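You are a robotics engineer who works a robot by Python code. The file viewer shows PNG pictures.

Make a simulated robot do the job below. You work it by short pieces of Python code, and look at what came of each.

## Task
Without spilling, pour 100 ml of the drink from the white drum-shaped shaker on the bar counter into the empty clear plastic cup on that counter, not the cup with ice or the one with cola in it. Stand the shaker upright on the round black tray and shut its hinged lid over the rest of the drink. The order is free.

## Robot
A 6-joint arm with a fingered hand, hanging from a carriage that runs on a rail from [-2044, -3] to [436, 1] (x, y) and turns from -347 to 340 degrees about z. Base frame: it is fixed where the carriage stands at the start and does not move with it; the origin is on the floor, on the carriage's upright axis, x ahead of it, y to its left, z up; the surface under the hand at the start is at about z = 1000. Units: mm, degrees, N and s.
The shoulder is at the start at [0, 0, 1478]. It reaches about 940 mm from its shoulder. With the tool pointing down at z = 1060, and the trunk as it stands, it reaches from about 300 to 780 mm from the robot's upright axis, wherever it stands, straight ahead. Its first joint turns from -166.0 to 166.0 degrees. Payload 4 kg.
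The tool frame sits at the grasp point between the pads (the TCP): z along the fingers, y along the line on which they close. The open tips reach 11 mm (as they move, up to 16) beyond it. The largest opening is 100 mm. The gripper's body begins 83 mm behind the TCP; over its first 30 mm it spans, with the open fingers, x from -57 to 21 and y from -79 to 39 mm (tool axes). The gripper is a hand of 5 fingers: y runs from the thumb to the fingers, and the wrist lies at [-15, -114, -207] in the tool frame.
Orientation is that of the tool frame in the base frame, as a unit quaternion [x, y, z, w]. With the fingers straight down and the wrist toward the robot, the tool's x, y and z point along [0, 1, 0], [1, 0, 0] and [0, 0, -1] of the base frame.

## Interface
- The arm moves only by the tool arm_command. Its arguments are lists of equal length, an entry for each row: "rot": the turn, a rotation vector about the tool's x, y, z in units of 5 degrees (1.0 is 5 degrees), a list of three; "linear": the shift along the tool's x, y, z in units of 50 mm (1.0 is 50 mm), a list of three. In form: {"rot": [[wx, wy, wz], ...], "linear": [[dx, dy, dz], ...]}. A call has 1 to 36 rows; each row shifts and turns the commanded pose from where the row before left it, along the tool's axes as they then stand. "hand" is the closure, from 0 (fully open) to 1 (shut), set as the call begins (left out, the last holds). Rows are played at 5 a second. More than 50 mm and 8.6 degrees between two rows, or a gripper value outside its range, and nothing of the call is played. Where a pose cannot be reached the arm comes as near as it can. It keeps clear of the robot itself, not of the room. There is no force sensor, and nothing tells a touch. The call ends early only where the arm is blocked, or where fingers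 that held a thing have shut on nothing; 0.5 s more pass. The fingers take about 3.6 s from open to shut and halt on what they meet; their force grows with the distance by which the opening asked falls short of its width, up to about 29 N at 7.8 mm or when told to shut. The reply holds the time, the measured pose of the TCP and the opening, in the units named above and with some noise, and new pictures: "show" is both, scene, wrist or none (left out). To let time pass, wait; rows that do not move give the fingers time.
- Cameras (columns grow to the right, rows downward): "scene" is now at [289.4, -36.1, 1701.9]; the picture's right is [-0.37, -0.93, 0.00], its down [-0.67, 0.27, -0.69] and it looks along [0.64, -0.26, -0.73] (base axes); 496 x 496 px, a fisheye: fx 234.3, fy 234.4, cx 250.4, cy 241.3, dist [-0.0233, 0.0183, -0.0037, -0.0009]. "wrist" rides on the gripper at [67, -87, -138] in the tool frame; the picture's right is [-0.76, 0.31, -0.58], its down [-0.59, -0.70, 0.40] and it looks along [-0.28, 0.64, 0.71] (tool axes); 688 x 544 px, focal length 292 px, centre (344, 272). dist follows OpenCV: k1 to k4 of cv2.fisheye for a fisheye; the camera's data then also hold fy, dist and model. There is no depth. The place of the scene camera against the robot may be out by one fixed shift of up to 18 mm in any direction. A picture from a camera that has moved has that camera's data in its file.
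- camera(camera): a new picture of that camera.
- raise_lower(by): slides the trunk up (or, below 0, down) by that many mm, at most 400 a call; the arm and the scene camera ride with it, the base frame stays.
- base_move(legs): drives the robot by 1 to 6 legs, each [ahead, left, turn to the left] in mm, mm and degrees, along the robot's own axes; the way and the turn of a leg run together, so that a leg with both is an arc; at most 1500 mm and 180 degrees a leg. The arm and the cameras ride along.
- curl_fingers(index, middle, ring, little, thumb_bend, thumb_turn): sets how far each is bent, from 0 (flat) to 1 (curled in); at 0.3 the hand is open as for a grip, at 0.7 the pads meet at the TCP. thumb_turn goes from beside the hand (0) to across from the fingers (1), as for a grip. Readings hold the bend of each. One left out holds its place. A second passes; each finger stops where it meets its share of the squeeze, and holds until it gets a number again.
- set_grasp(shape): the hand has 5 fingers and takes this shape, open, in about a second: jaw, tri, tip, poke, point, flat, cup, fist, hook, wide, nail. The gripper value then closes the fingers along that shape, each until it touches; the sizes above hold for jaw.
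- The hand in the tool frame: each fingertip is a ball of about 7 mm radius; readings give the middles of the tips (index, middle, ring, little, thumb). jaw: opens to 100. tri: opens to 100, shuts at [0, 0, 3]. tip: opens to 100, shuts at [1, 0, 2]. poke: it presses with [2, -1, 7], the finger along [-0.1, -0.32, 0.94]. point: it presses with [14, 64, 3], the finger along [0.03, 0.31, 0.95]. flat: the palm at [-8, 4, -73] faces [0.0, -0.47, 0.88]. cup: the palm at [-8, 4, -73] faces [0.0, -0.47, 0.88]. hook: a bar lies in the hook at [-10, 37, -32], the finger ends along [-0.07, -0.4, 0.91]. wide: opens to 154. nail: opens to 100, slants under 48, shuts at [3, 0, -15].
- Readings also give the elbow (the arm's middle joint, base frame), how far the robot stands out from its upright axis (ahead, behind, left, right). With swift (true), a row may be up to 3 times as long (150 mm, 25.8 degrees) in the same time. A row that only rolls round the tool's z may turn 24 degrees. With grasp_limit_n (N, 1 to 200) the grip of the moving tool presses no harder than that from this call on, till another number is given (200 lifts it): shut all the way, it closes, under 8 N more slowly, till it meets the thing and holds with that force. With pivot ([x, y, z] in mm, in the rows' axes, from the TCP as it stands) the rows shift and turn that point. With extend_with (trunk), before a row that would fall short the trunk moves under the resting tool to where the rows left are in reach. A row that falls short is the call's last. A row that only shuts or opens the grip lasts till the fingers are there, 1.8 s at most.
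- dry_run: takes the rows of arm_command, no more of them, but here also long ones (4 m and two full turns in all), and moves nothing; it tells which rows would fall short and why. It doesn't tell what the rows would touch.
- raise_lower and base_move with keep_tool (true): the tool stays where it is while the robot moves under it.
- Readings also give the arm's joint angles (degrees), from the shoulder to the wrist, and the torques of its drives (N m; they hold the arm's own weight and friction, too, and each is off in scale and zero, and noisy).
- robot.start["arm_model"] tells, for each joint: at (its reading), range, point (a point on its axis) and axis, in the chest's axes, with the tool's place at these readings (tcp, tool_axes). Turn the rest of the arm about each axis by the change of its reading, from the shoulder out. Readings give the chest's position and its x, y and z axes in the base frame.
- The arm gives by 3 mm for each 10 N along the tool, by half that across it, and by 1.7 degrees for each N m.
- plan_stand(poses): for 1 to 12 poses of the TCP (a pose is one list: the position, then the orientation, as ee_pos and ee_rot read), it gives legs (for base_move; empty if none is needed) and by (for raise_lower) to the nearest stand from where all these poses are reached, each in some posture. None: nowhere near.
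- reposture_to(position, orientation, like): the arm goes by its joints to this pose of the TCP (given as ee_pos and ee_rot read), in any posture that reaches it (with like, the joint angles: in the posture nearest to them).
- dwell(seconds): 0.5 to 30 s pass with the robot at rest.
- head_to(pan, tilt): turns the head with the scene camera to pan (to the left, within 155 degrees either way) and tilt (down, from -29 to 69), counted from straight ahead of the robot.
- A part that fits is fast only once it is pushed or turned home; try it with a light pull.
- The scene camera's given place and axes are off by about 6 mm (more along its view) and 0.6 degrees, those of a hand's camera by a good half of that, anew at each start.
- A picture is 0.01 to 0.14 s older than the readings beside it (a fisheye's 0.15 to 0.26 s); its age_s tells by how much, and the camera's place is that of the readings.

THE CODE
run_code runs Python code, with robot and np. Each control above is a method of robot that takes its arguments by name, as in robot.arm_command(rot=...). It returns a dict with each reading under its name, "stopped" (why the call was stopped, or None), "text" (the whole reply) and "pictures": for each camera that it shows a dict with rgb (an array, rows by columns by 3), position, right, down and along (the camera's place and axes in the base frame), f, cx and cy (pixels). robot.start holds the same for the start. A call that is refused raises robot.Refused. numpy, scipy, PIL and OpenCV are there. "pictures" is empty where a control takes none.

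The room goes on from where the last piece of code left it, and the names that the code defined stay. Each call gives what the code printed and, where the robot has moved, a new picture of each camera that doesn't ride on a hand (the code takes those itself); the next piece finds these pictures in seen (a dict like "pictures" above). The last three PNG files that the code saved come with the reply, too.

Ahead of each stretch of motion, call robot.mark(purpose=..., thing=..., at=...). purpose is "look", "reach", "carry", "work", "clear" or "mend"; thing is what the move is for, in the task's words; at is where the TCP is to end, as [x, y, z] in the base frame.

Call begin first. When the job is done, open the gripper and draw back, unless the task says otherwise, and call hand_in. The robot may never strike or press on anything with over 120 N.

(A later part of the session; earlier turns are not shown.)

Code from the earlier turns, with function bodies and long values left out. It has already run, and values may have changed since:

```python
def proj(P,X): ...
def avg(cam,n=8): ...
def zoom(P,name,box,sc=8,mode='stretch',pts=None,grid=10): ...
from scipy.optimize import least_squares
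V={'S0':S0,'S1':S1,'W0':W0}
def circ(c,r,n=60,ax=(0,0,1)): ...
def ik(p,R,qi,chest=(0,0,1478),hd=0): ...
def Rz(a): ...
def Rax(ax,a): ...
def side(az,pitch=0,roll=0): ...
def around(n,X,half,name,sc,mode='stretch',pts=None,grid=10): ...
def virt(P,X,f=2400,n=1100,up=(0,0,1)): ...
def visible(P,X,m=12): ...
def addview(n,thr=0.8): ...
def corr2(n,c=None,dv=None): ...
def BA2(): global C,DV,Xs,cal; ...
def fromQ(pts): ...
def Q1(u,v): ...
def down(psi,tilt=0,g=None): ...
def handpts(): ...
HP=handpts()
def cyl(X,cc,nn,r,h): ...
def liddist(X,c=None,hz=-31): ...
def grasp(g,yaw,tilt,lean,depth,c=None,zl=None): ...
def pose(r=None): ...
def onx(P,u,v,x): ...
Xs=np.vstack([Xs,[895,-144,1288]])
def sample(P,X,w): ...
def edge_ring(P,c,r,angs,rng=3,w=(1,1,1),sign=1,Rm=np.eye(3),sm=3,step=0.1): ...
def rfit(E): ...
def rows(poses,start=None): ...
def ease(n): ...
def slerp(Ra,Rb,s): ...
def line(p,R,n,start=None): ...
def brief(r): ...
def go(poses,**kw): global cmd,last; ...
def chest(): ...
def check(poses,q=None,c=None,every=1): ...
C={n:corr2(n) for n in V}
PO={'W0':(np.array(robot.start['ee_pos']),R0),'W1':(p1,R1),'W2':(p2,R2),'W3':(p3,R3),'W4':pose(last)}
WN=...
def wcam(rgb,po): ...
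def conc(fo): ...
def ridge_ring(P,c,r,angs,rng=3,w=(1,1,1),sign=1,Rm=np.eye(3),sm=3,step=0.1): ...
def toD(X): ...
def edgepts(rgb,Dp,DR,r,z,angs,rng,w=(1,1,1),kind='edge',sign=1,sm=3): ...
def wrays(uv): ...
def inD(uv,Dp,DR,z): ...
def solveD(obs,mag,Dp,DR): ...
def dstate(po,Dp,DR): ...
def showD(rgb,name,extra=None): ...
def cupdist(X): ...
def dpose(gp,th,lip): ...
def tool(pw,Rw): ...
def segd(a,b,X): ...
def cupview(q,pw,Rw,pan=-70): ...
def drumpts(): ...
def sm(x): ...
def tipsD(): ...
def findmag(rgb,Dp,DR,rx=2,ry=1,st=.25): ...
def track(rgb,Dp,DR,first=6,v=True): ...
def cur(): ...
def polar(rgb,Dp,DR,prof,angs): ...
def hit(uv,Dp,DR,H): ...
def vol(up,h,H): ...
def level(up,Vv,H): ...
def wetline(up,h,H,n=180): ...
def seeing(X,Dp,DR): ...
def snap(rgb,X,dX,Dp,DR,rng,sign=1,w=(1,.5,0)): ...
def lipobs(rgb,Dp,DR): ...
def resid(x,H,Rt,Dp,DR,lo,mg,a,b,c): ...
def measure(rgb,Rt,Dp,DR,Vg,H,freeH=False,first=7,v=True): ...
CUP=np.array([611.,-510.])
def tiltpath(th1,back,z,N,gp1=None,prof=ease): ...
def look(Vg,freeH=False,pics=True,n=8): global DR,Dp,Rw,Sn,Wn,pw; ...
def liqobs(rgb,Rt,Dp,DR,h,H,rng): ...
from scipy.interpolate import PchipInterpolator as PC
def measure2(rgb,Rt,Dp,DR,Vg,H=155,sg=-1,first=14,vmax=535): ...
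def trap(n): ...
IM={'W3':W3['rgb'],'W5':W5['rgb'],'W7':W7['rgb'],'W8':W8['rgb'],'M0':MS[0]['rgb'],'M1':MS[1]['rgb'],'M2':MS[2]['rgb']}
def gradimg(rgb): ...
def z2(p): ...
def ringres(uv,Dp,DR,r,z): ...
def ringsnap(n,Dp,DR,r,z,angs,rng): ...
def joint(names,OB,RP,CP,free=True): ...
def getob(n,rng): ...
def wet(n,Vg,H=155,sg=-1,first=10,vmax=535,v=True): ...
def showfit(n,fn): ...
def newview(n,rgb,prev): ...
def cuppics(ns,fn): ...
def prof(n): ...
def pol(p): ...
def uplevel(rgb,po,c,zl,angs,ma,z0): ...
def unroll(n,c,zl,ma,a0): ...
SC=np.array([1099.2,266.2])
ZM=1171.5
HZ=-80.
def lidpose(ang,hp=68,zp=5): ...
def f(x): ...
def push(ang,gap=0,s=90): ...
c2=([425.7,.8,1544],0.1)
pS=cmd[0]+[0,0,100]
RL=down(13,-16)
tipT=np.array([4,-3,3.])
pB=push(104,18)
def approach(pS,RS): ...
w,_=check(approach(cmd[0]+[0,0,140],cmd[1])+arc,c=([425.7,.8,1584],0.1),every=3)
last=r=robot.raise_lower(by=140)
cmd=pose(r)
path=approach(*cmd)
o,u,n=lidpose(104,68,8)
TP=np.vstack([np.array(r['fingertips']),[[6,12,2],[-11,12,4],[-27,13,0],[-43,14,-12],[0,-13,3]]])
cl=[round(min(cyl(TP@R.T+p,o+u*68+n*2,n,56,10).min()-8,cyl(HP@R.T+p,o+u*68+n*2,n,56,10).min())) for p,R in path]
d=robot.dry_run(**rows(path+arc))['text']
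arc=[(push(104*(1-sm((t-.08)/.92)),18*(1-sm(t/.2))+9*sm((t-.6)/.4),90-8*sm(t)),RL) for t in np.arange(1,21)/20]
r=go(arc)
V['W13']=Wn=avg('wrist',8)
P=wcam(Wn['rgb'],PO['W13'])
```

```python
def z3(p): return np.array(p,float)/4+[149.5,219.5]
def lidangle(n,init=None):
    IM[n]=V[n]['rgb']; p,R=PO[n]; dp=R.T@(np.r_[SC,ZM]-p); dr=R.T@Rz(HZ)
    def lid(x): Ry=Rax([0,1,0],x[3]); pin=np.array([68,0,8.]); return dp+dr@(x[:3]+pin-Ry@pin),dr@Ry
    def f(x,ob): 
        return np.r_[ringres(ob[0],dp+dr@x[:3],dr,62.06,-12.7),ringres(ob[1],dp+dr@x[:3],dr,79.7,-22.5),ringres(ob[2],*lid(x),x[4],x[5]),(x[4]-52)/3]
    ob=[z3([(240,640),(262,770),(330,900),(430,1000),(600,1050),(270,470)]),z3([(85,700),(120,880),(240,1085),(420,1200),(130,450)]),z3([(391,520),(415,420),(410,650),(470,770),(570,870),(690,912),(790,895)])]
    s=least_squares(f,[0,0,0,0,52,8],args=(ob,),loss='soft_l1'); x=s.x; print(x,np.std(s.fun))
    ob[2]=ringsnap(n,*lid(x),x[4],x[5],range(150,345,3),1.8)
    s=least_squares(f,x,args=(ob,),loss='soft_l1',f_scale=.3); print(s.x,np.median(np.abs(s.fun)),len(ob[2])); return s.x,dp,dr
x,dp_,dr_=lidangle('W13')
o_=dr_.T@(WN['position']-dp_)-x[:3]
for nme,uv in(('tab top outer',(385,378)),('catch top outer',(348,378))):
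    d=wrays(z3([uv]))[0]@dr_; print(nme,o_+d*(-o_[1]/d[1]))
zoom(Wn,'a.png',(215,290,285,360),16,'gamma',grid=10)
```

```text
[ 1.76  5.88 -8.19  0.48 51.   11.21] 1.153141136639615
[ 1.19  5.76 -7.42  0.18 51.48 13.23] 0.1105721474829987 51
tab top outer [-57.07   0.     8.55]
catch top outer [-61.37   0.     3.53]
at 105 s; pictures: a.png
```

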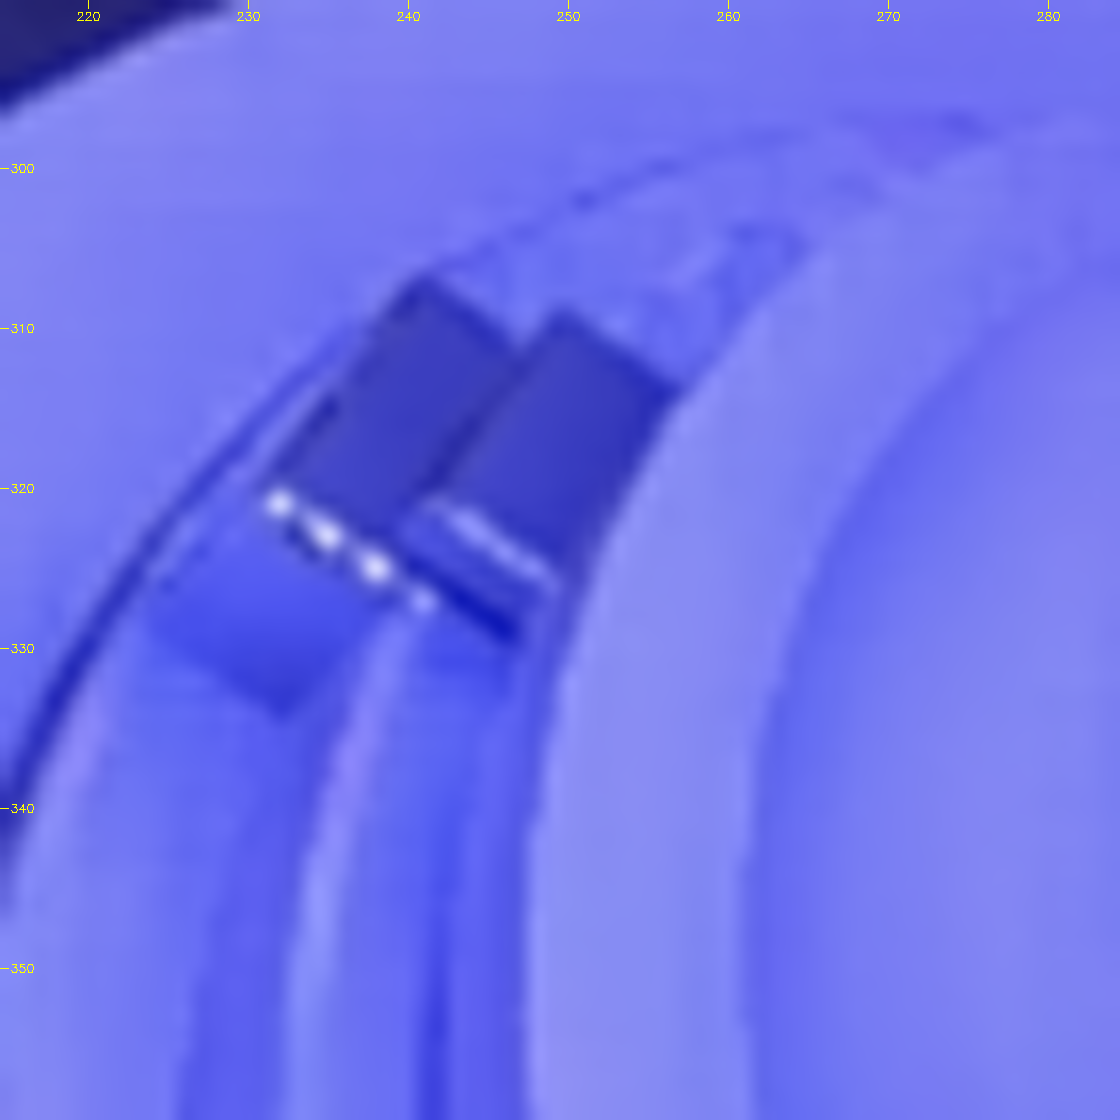

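```python
robot.mark(purpose='work',thing="press the shaker's hinged lid home",at=(cmd[0]+[0,0,-11]).round().tolist())
t0=np.array(last['joint torques'])
r=go(line(cmd[0]+[0,0,-10],RL,4)); dt=np.array(r['joint torques'])-t0; print(dt)
if dt[1]>-3 and not r['stopped']:
    r=go(line(cmd[0]+[0,0,-3],RL,2)); dt=np.array(r['joint torques'])-t0; print(dt)
V['W14']=Wn=avg('wrist',8); PO['W14']=pose(last)
zoom(Wn,'a.png',(150,220,520,544),4,'gamma',grid=20); zoom(Wn,'b.png',(220,283,290,353),16,'gamma',grid=10)
```

```text
{'stopped': None, 'time_s': 106.1, 'ee_pos': [1101.0, 277.3, 1209.7], 'opening': 5.0, 'bend': [0.68, 0.68, 0.68, 0.67, 0.73, 1.0], 'joint angles': [-26.5, 35.1, 0.0, 75.0, 19.2, -56.4, -8.3], 'joint torques': [0.69, 14.74, 0.12, 4.0, -0.04, -0.14, -0.14], 'elbow': [646.4, 105.8, 1303.1], 'chest position': [425.2, 1.7, 1582.6]}
err [1.33 0.75 8.49] [-0.11  0.03  0.03]
["joints allow a turn about the tool's z of: [60.0, -70.0]"]
[ 0.44 -6.95  0.65 -4.85  0.23 -1.38 -0.08]
at 106 s; pictures: scene, a.png, b.png
```

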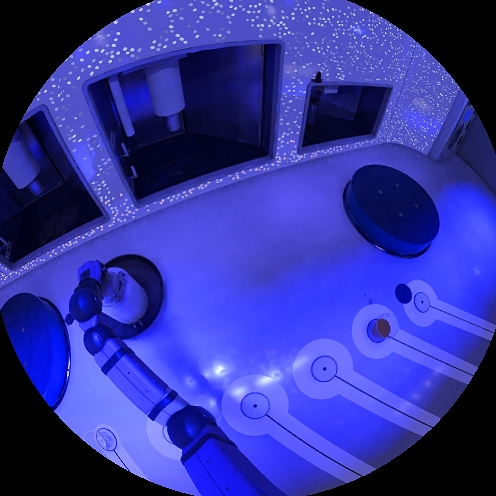

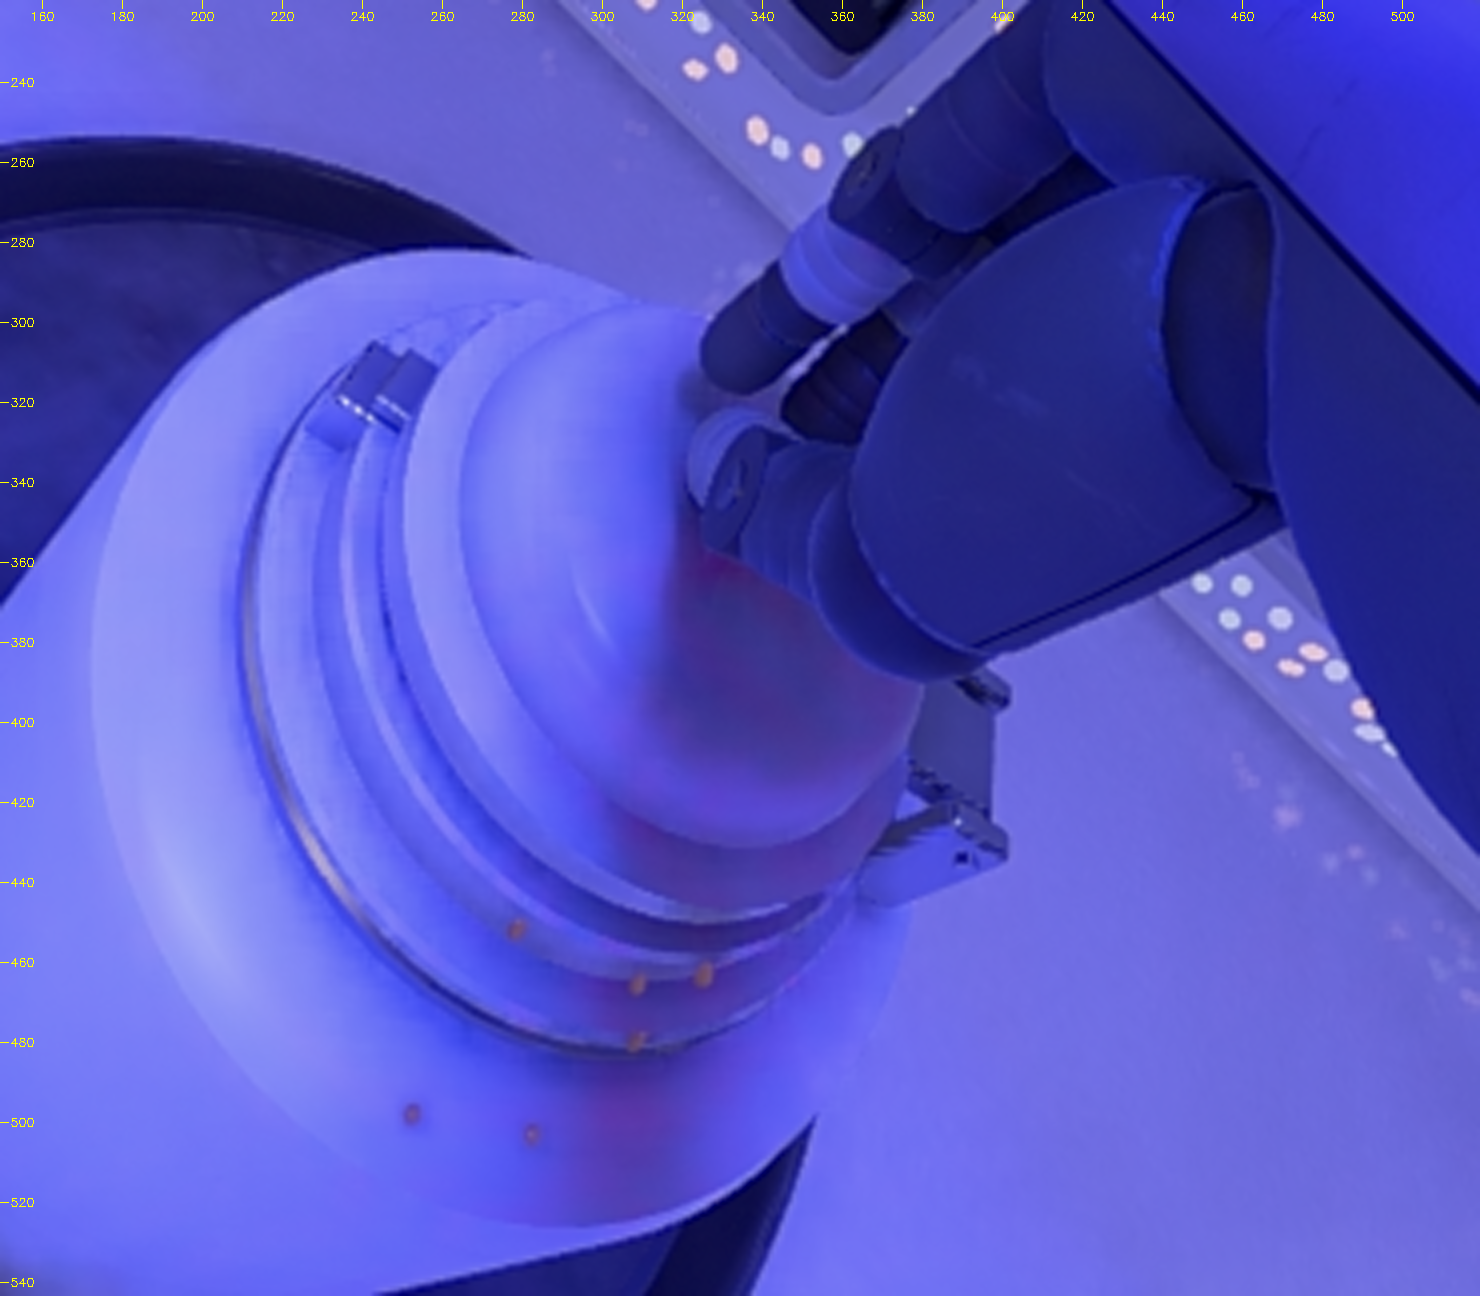

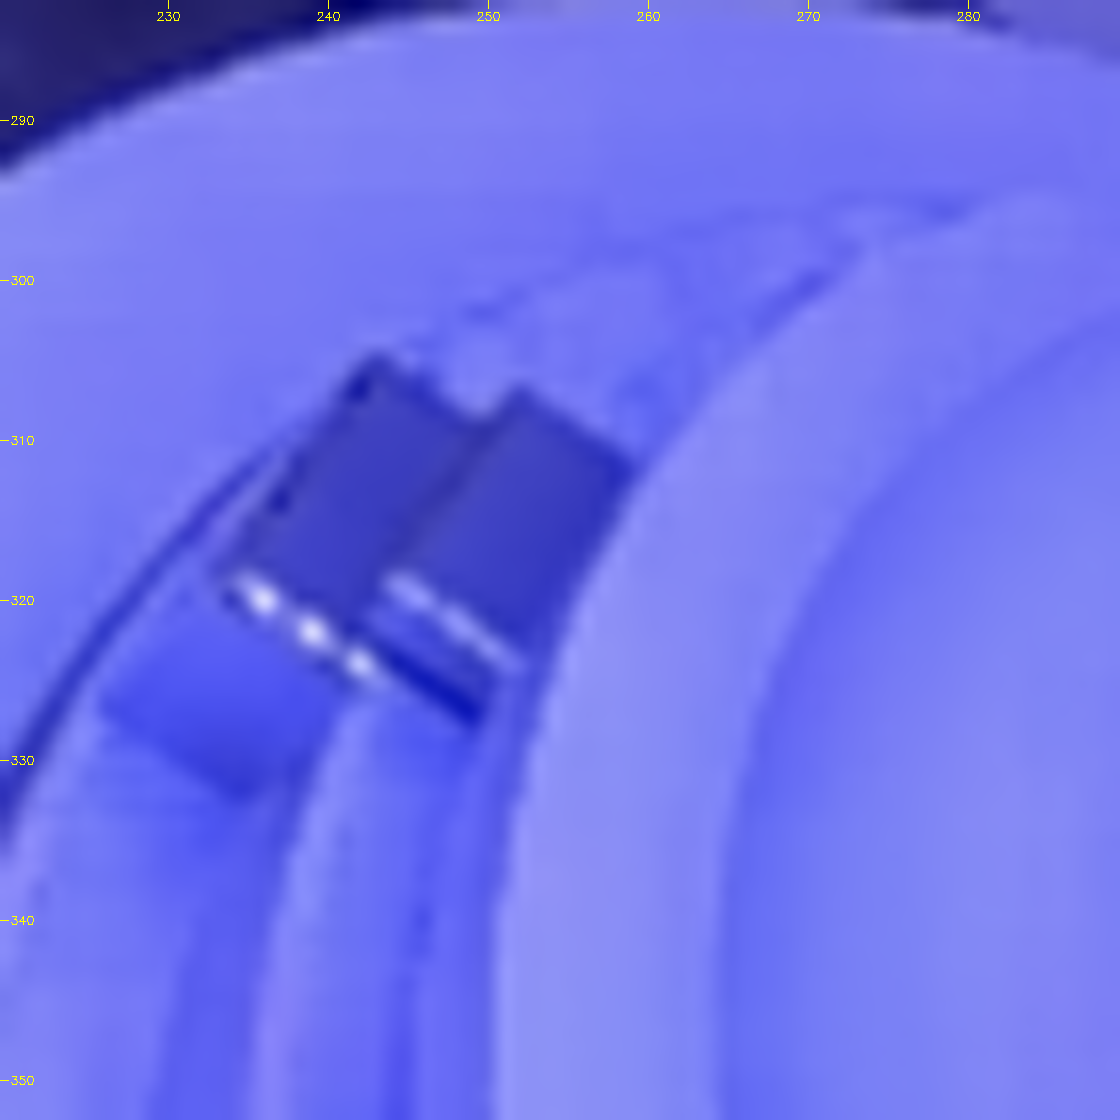

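```python
pE=cmd[0]+[-45,5,150]
robot.mark(purpose='clear',thing='white drum-shaped shaker',at=pE.round().tolist())
r=go(line(cmd[0]+[0,0,28],RL,3))
path=line(pE,RL,7); print(check(path,every=0)); d=robot.dry_run(**rows(path))['text']; print(d)
assert d.startswith('every')
r=go(path,hand=0.0)
if r['opening']<95: last=robot.dwell(seconds=1.6); print(last['opening'])
V['W15']=Wn=avg('wrist',8); PO['W15']=pose(last); V['S17']=avg('scene',12)
zoom(Wn,'a.png',(40,250,400,544),4,'gamma',grid=20); zoom(V['S17'],'b.png',(30,220,460,480),3,'gamma',grid=50)
addview('S17');BA2(); P=C['S17']; dotc=Xs[2][:2]; az=np.degrees(np.arctan2(*(dotc-P['position'][:2])[::-1]))
E,st=edge_ring(P,[*dotc,1037],35,np.arange(az-80,az+81,4),6,w=(0,0,1),sm=6); print(rfit(E)[0],dotc)
around('S17',[*CUP,1030],40,'c.png',12,'gamma')
```

```text
{'stopped': None, 'time_s': 107.2, 'ee_pos': [1100.5, 276.6, 1229.1], 'opening': 5.4, 'bend': [0.68, 0.68, 0.68, 0.67, 0.68, 1.0], 'joint angles': [-26.8, 36.4, 0.0, 76.7, 21.7, -59.4, -10.9], 'joint torques': [-0.03, 21.72, -0.21, 8.69, -0.16, 1.09, -0.1], 'elbow': [647.9, 112.4, 1307.1], 'chest position': [424.9, 1.6, 1582.5]}
err [ 0.83  0.05 -0.11] [-0.37  0.25 -0.09]
["joints allow a turn about the tool's z of: [60.0, -70.0]"]
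(np.float64(1.3962893366161562e-12), array([-34.17,  45.79,   0.  ,  88.55,  68.25, -72.21, -54.38]))
every row is in reach
fingertips at the last pose, as now bent (base frame): [[1064.0, 289.0, 1352.0], [1067.0, 272.0, 1351.0], [1071.0, 256.0, 1355.0], [1073.0, 241.0, 1366.0], [1046.0, 279.0, 1346.0]]
{'stopped': None, 'time_s': 109.0, 'ee_pos': [1054.7, 281.6, 1352.7], 'opening': 99.5, 'bend': [0.3, 0.3, 0.31, 0.3, 0.26, 0.98], 'joint angles': [-34.4, 46.1, 0.0, 88.5, 69.5, -72.2, -55.6], 'joint torques': [0.57, 21.86, 0.25, 6.97, -0.99, 0.58, -0.12], 'elbow': [668.7, 164.2, 1353.1], 'chest position': [425.0, 1.5, 1582.5]}
err [0.03 0.05 1.49] [-0.06  0.11  0.2 ]
["joints allow a turn about the tool's z of: [10.0, 0.0]"]
S17 tracks 22
cal [ 2.21  0.88  7.65  0.65  0.31  0.19  4.11 -6.48 -6.63 -0.2   0.93  0.45  0.02 -0.13  0.22  4.36] 
sd [1.12 2.46 3.14 0.06 0.08 0.1  2.3  2.03 4.14 1.32 1.47 2.48 0.1  0.08 0.1  2.53] rms 0.2931667630118307 1.634514345558985
[[ 604.42  -13.09 1004.3 ]
 [ 605.67 -264.35 1004.5 ]
 [ 609.48 -509.77 1004.36]
 [ 635.64  541.91 1004.37]]
[ 608.12 -510.07   35.75    0.48] [ 609.48 -509.77]
at 109 s; pictures: scene, a.png, b.png, c.png
```

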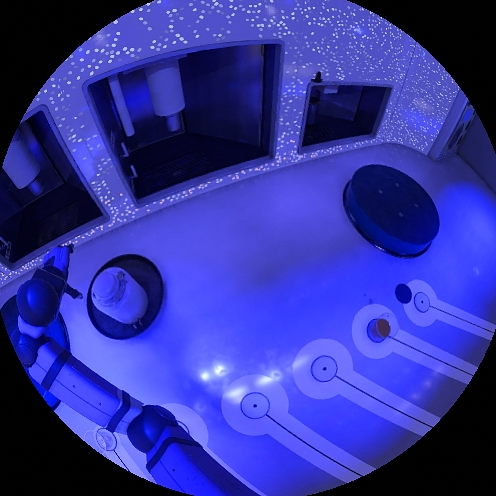

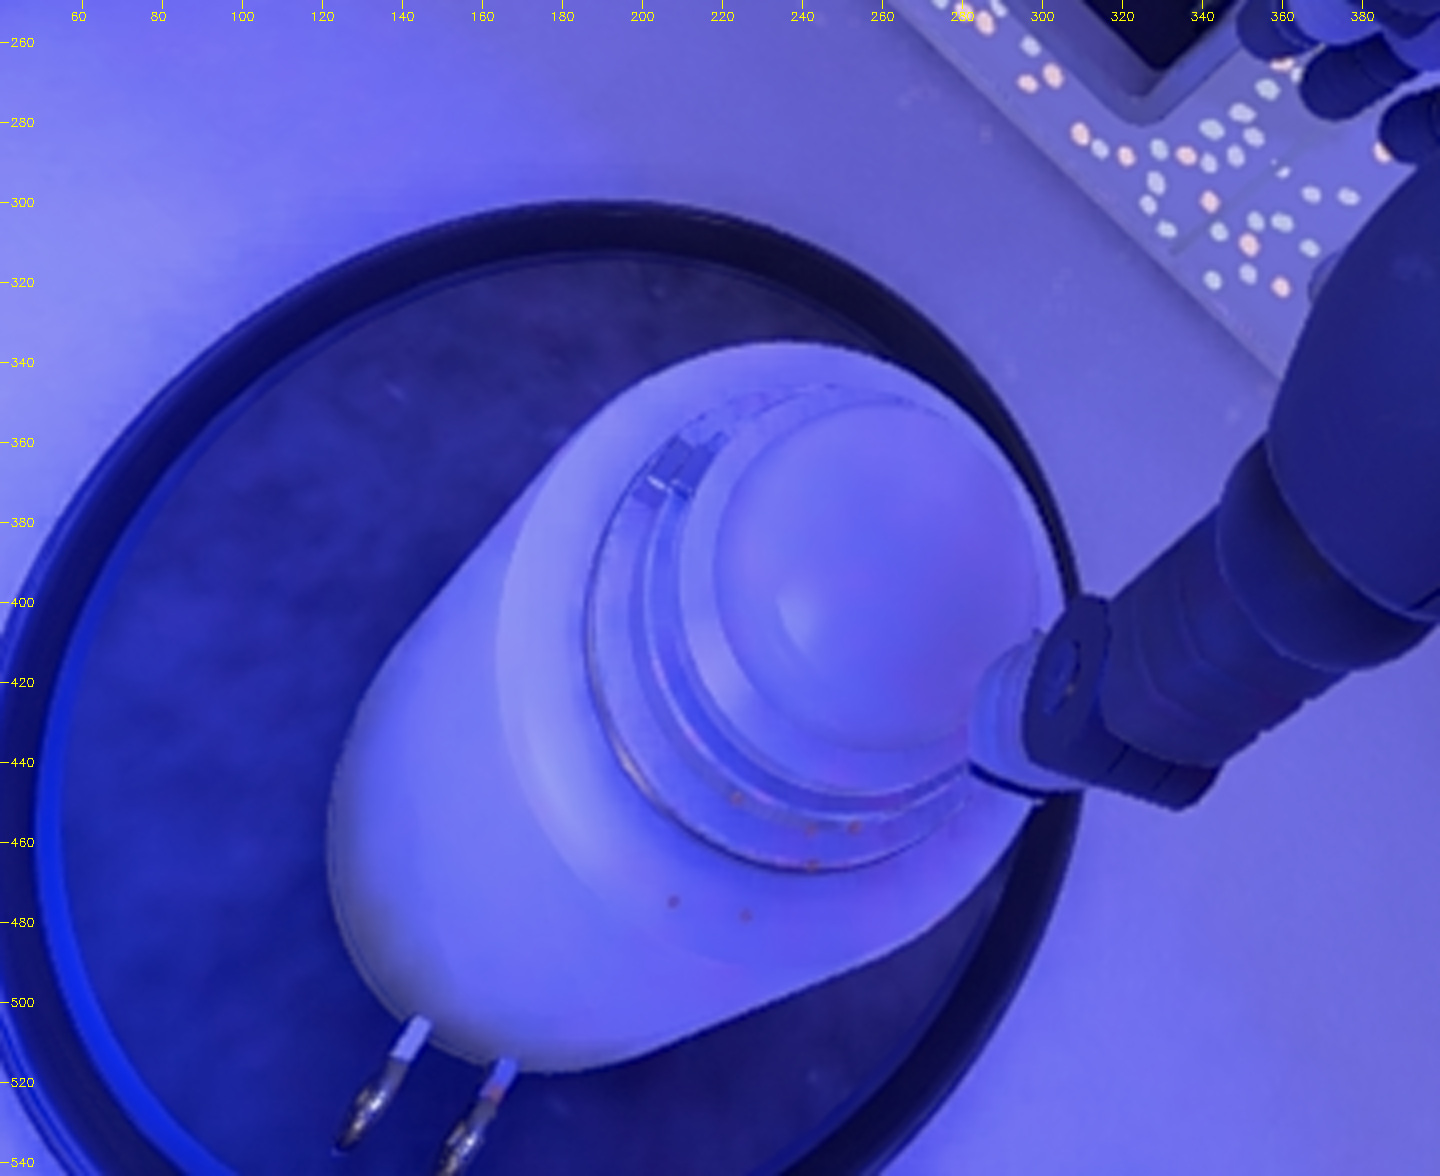

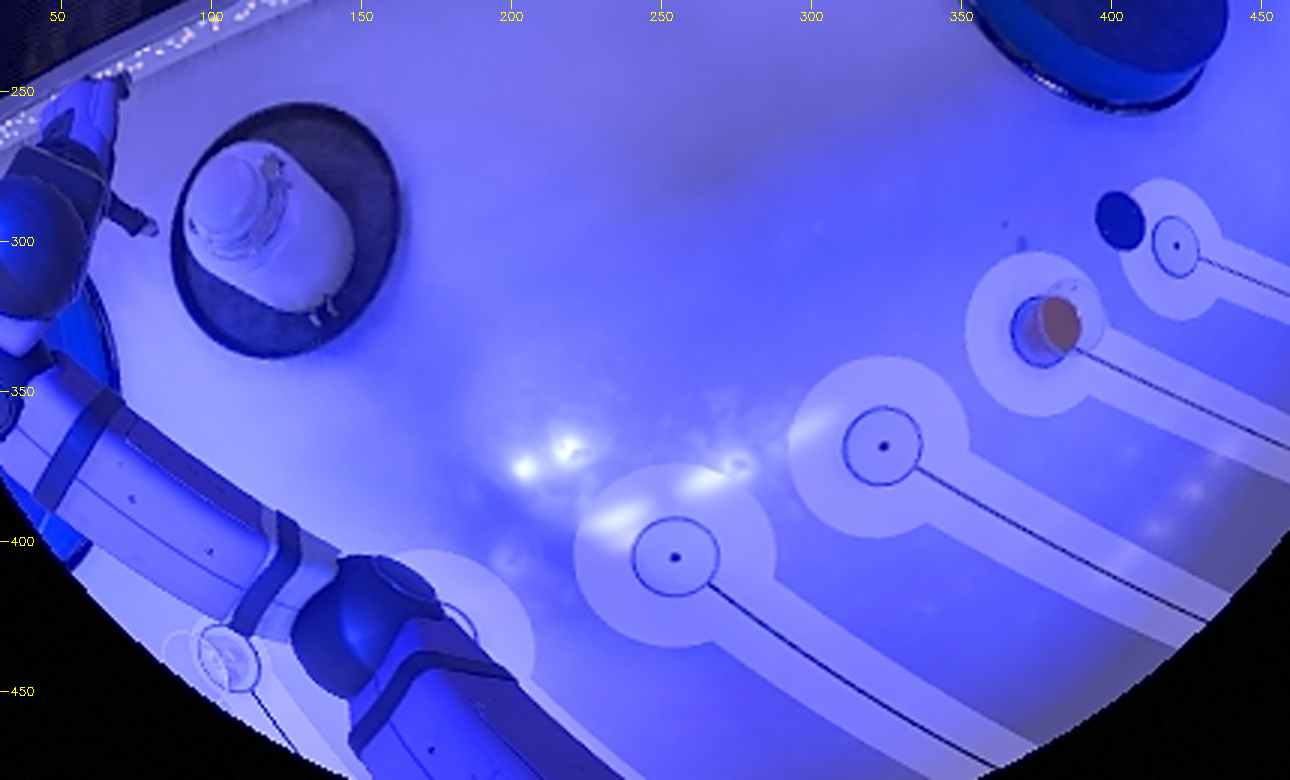

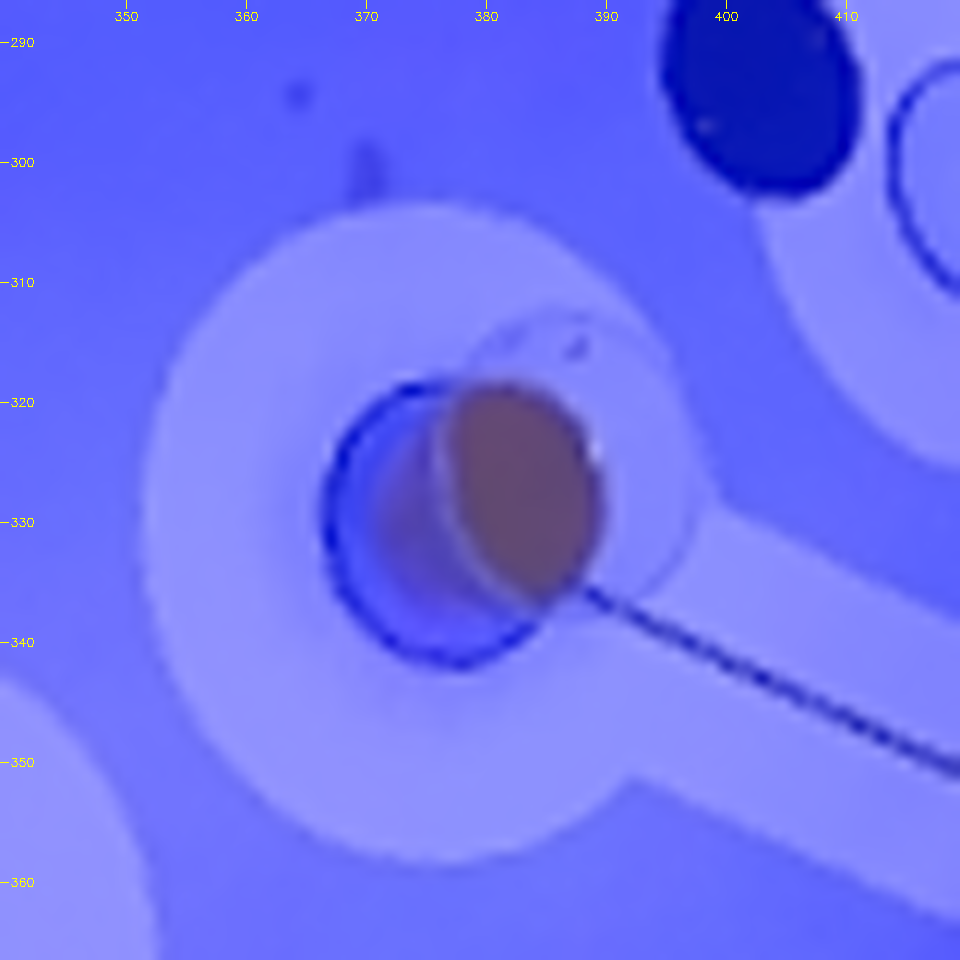

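Request:
hand_in()

```text
Handed in.
```

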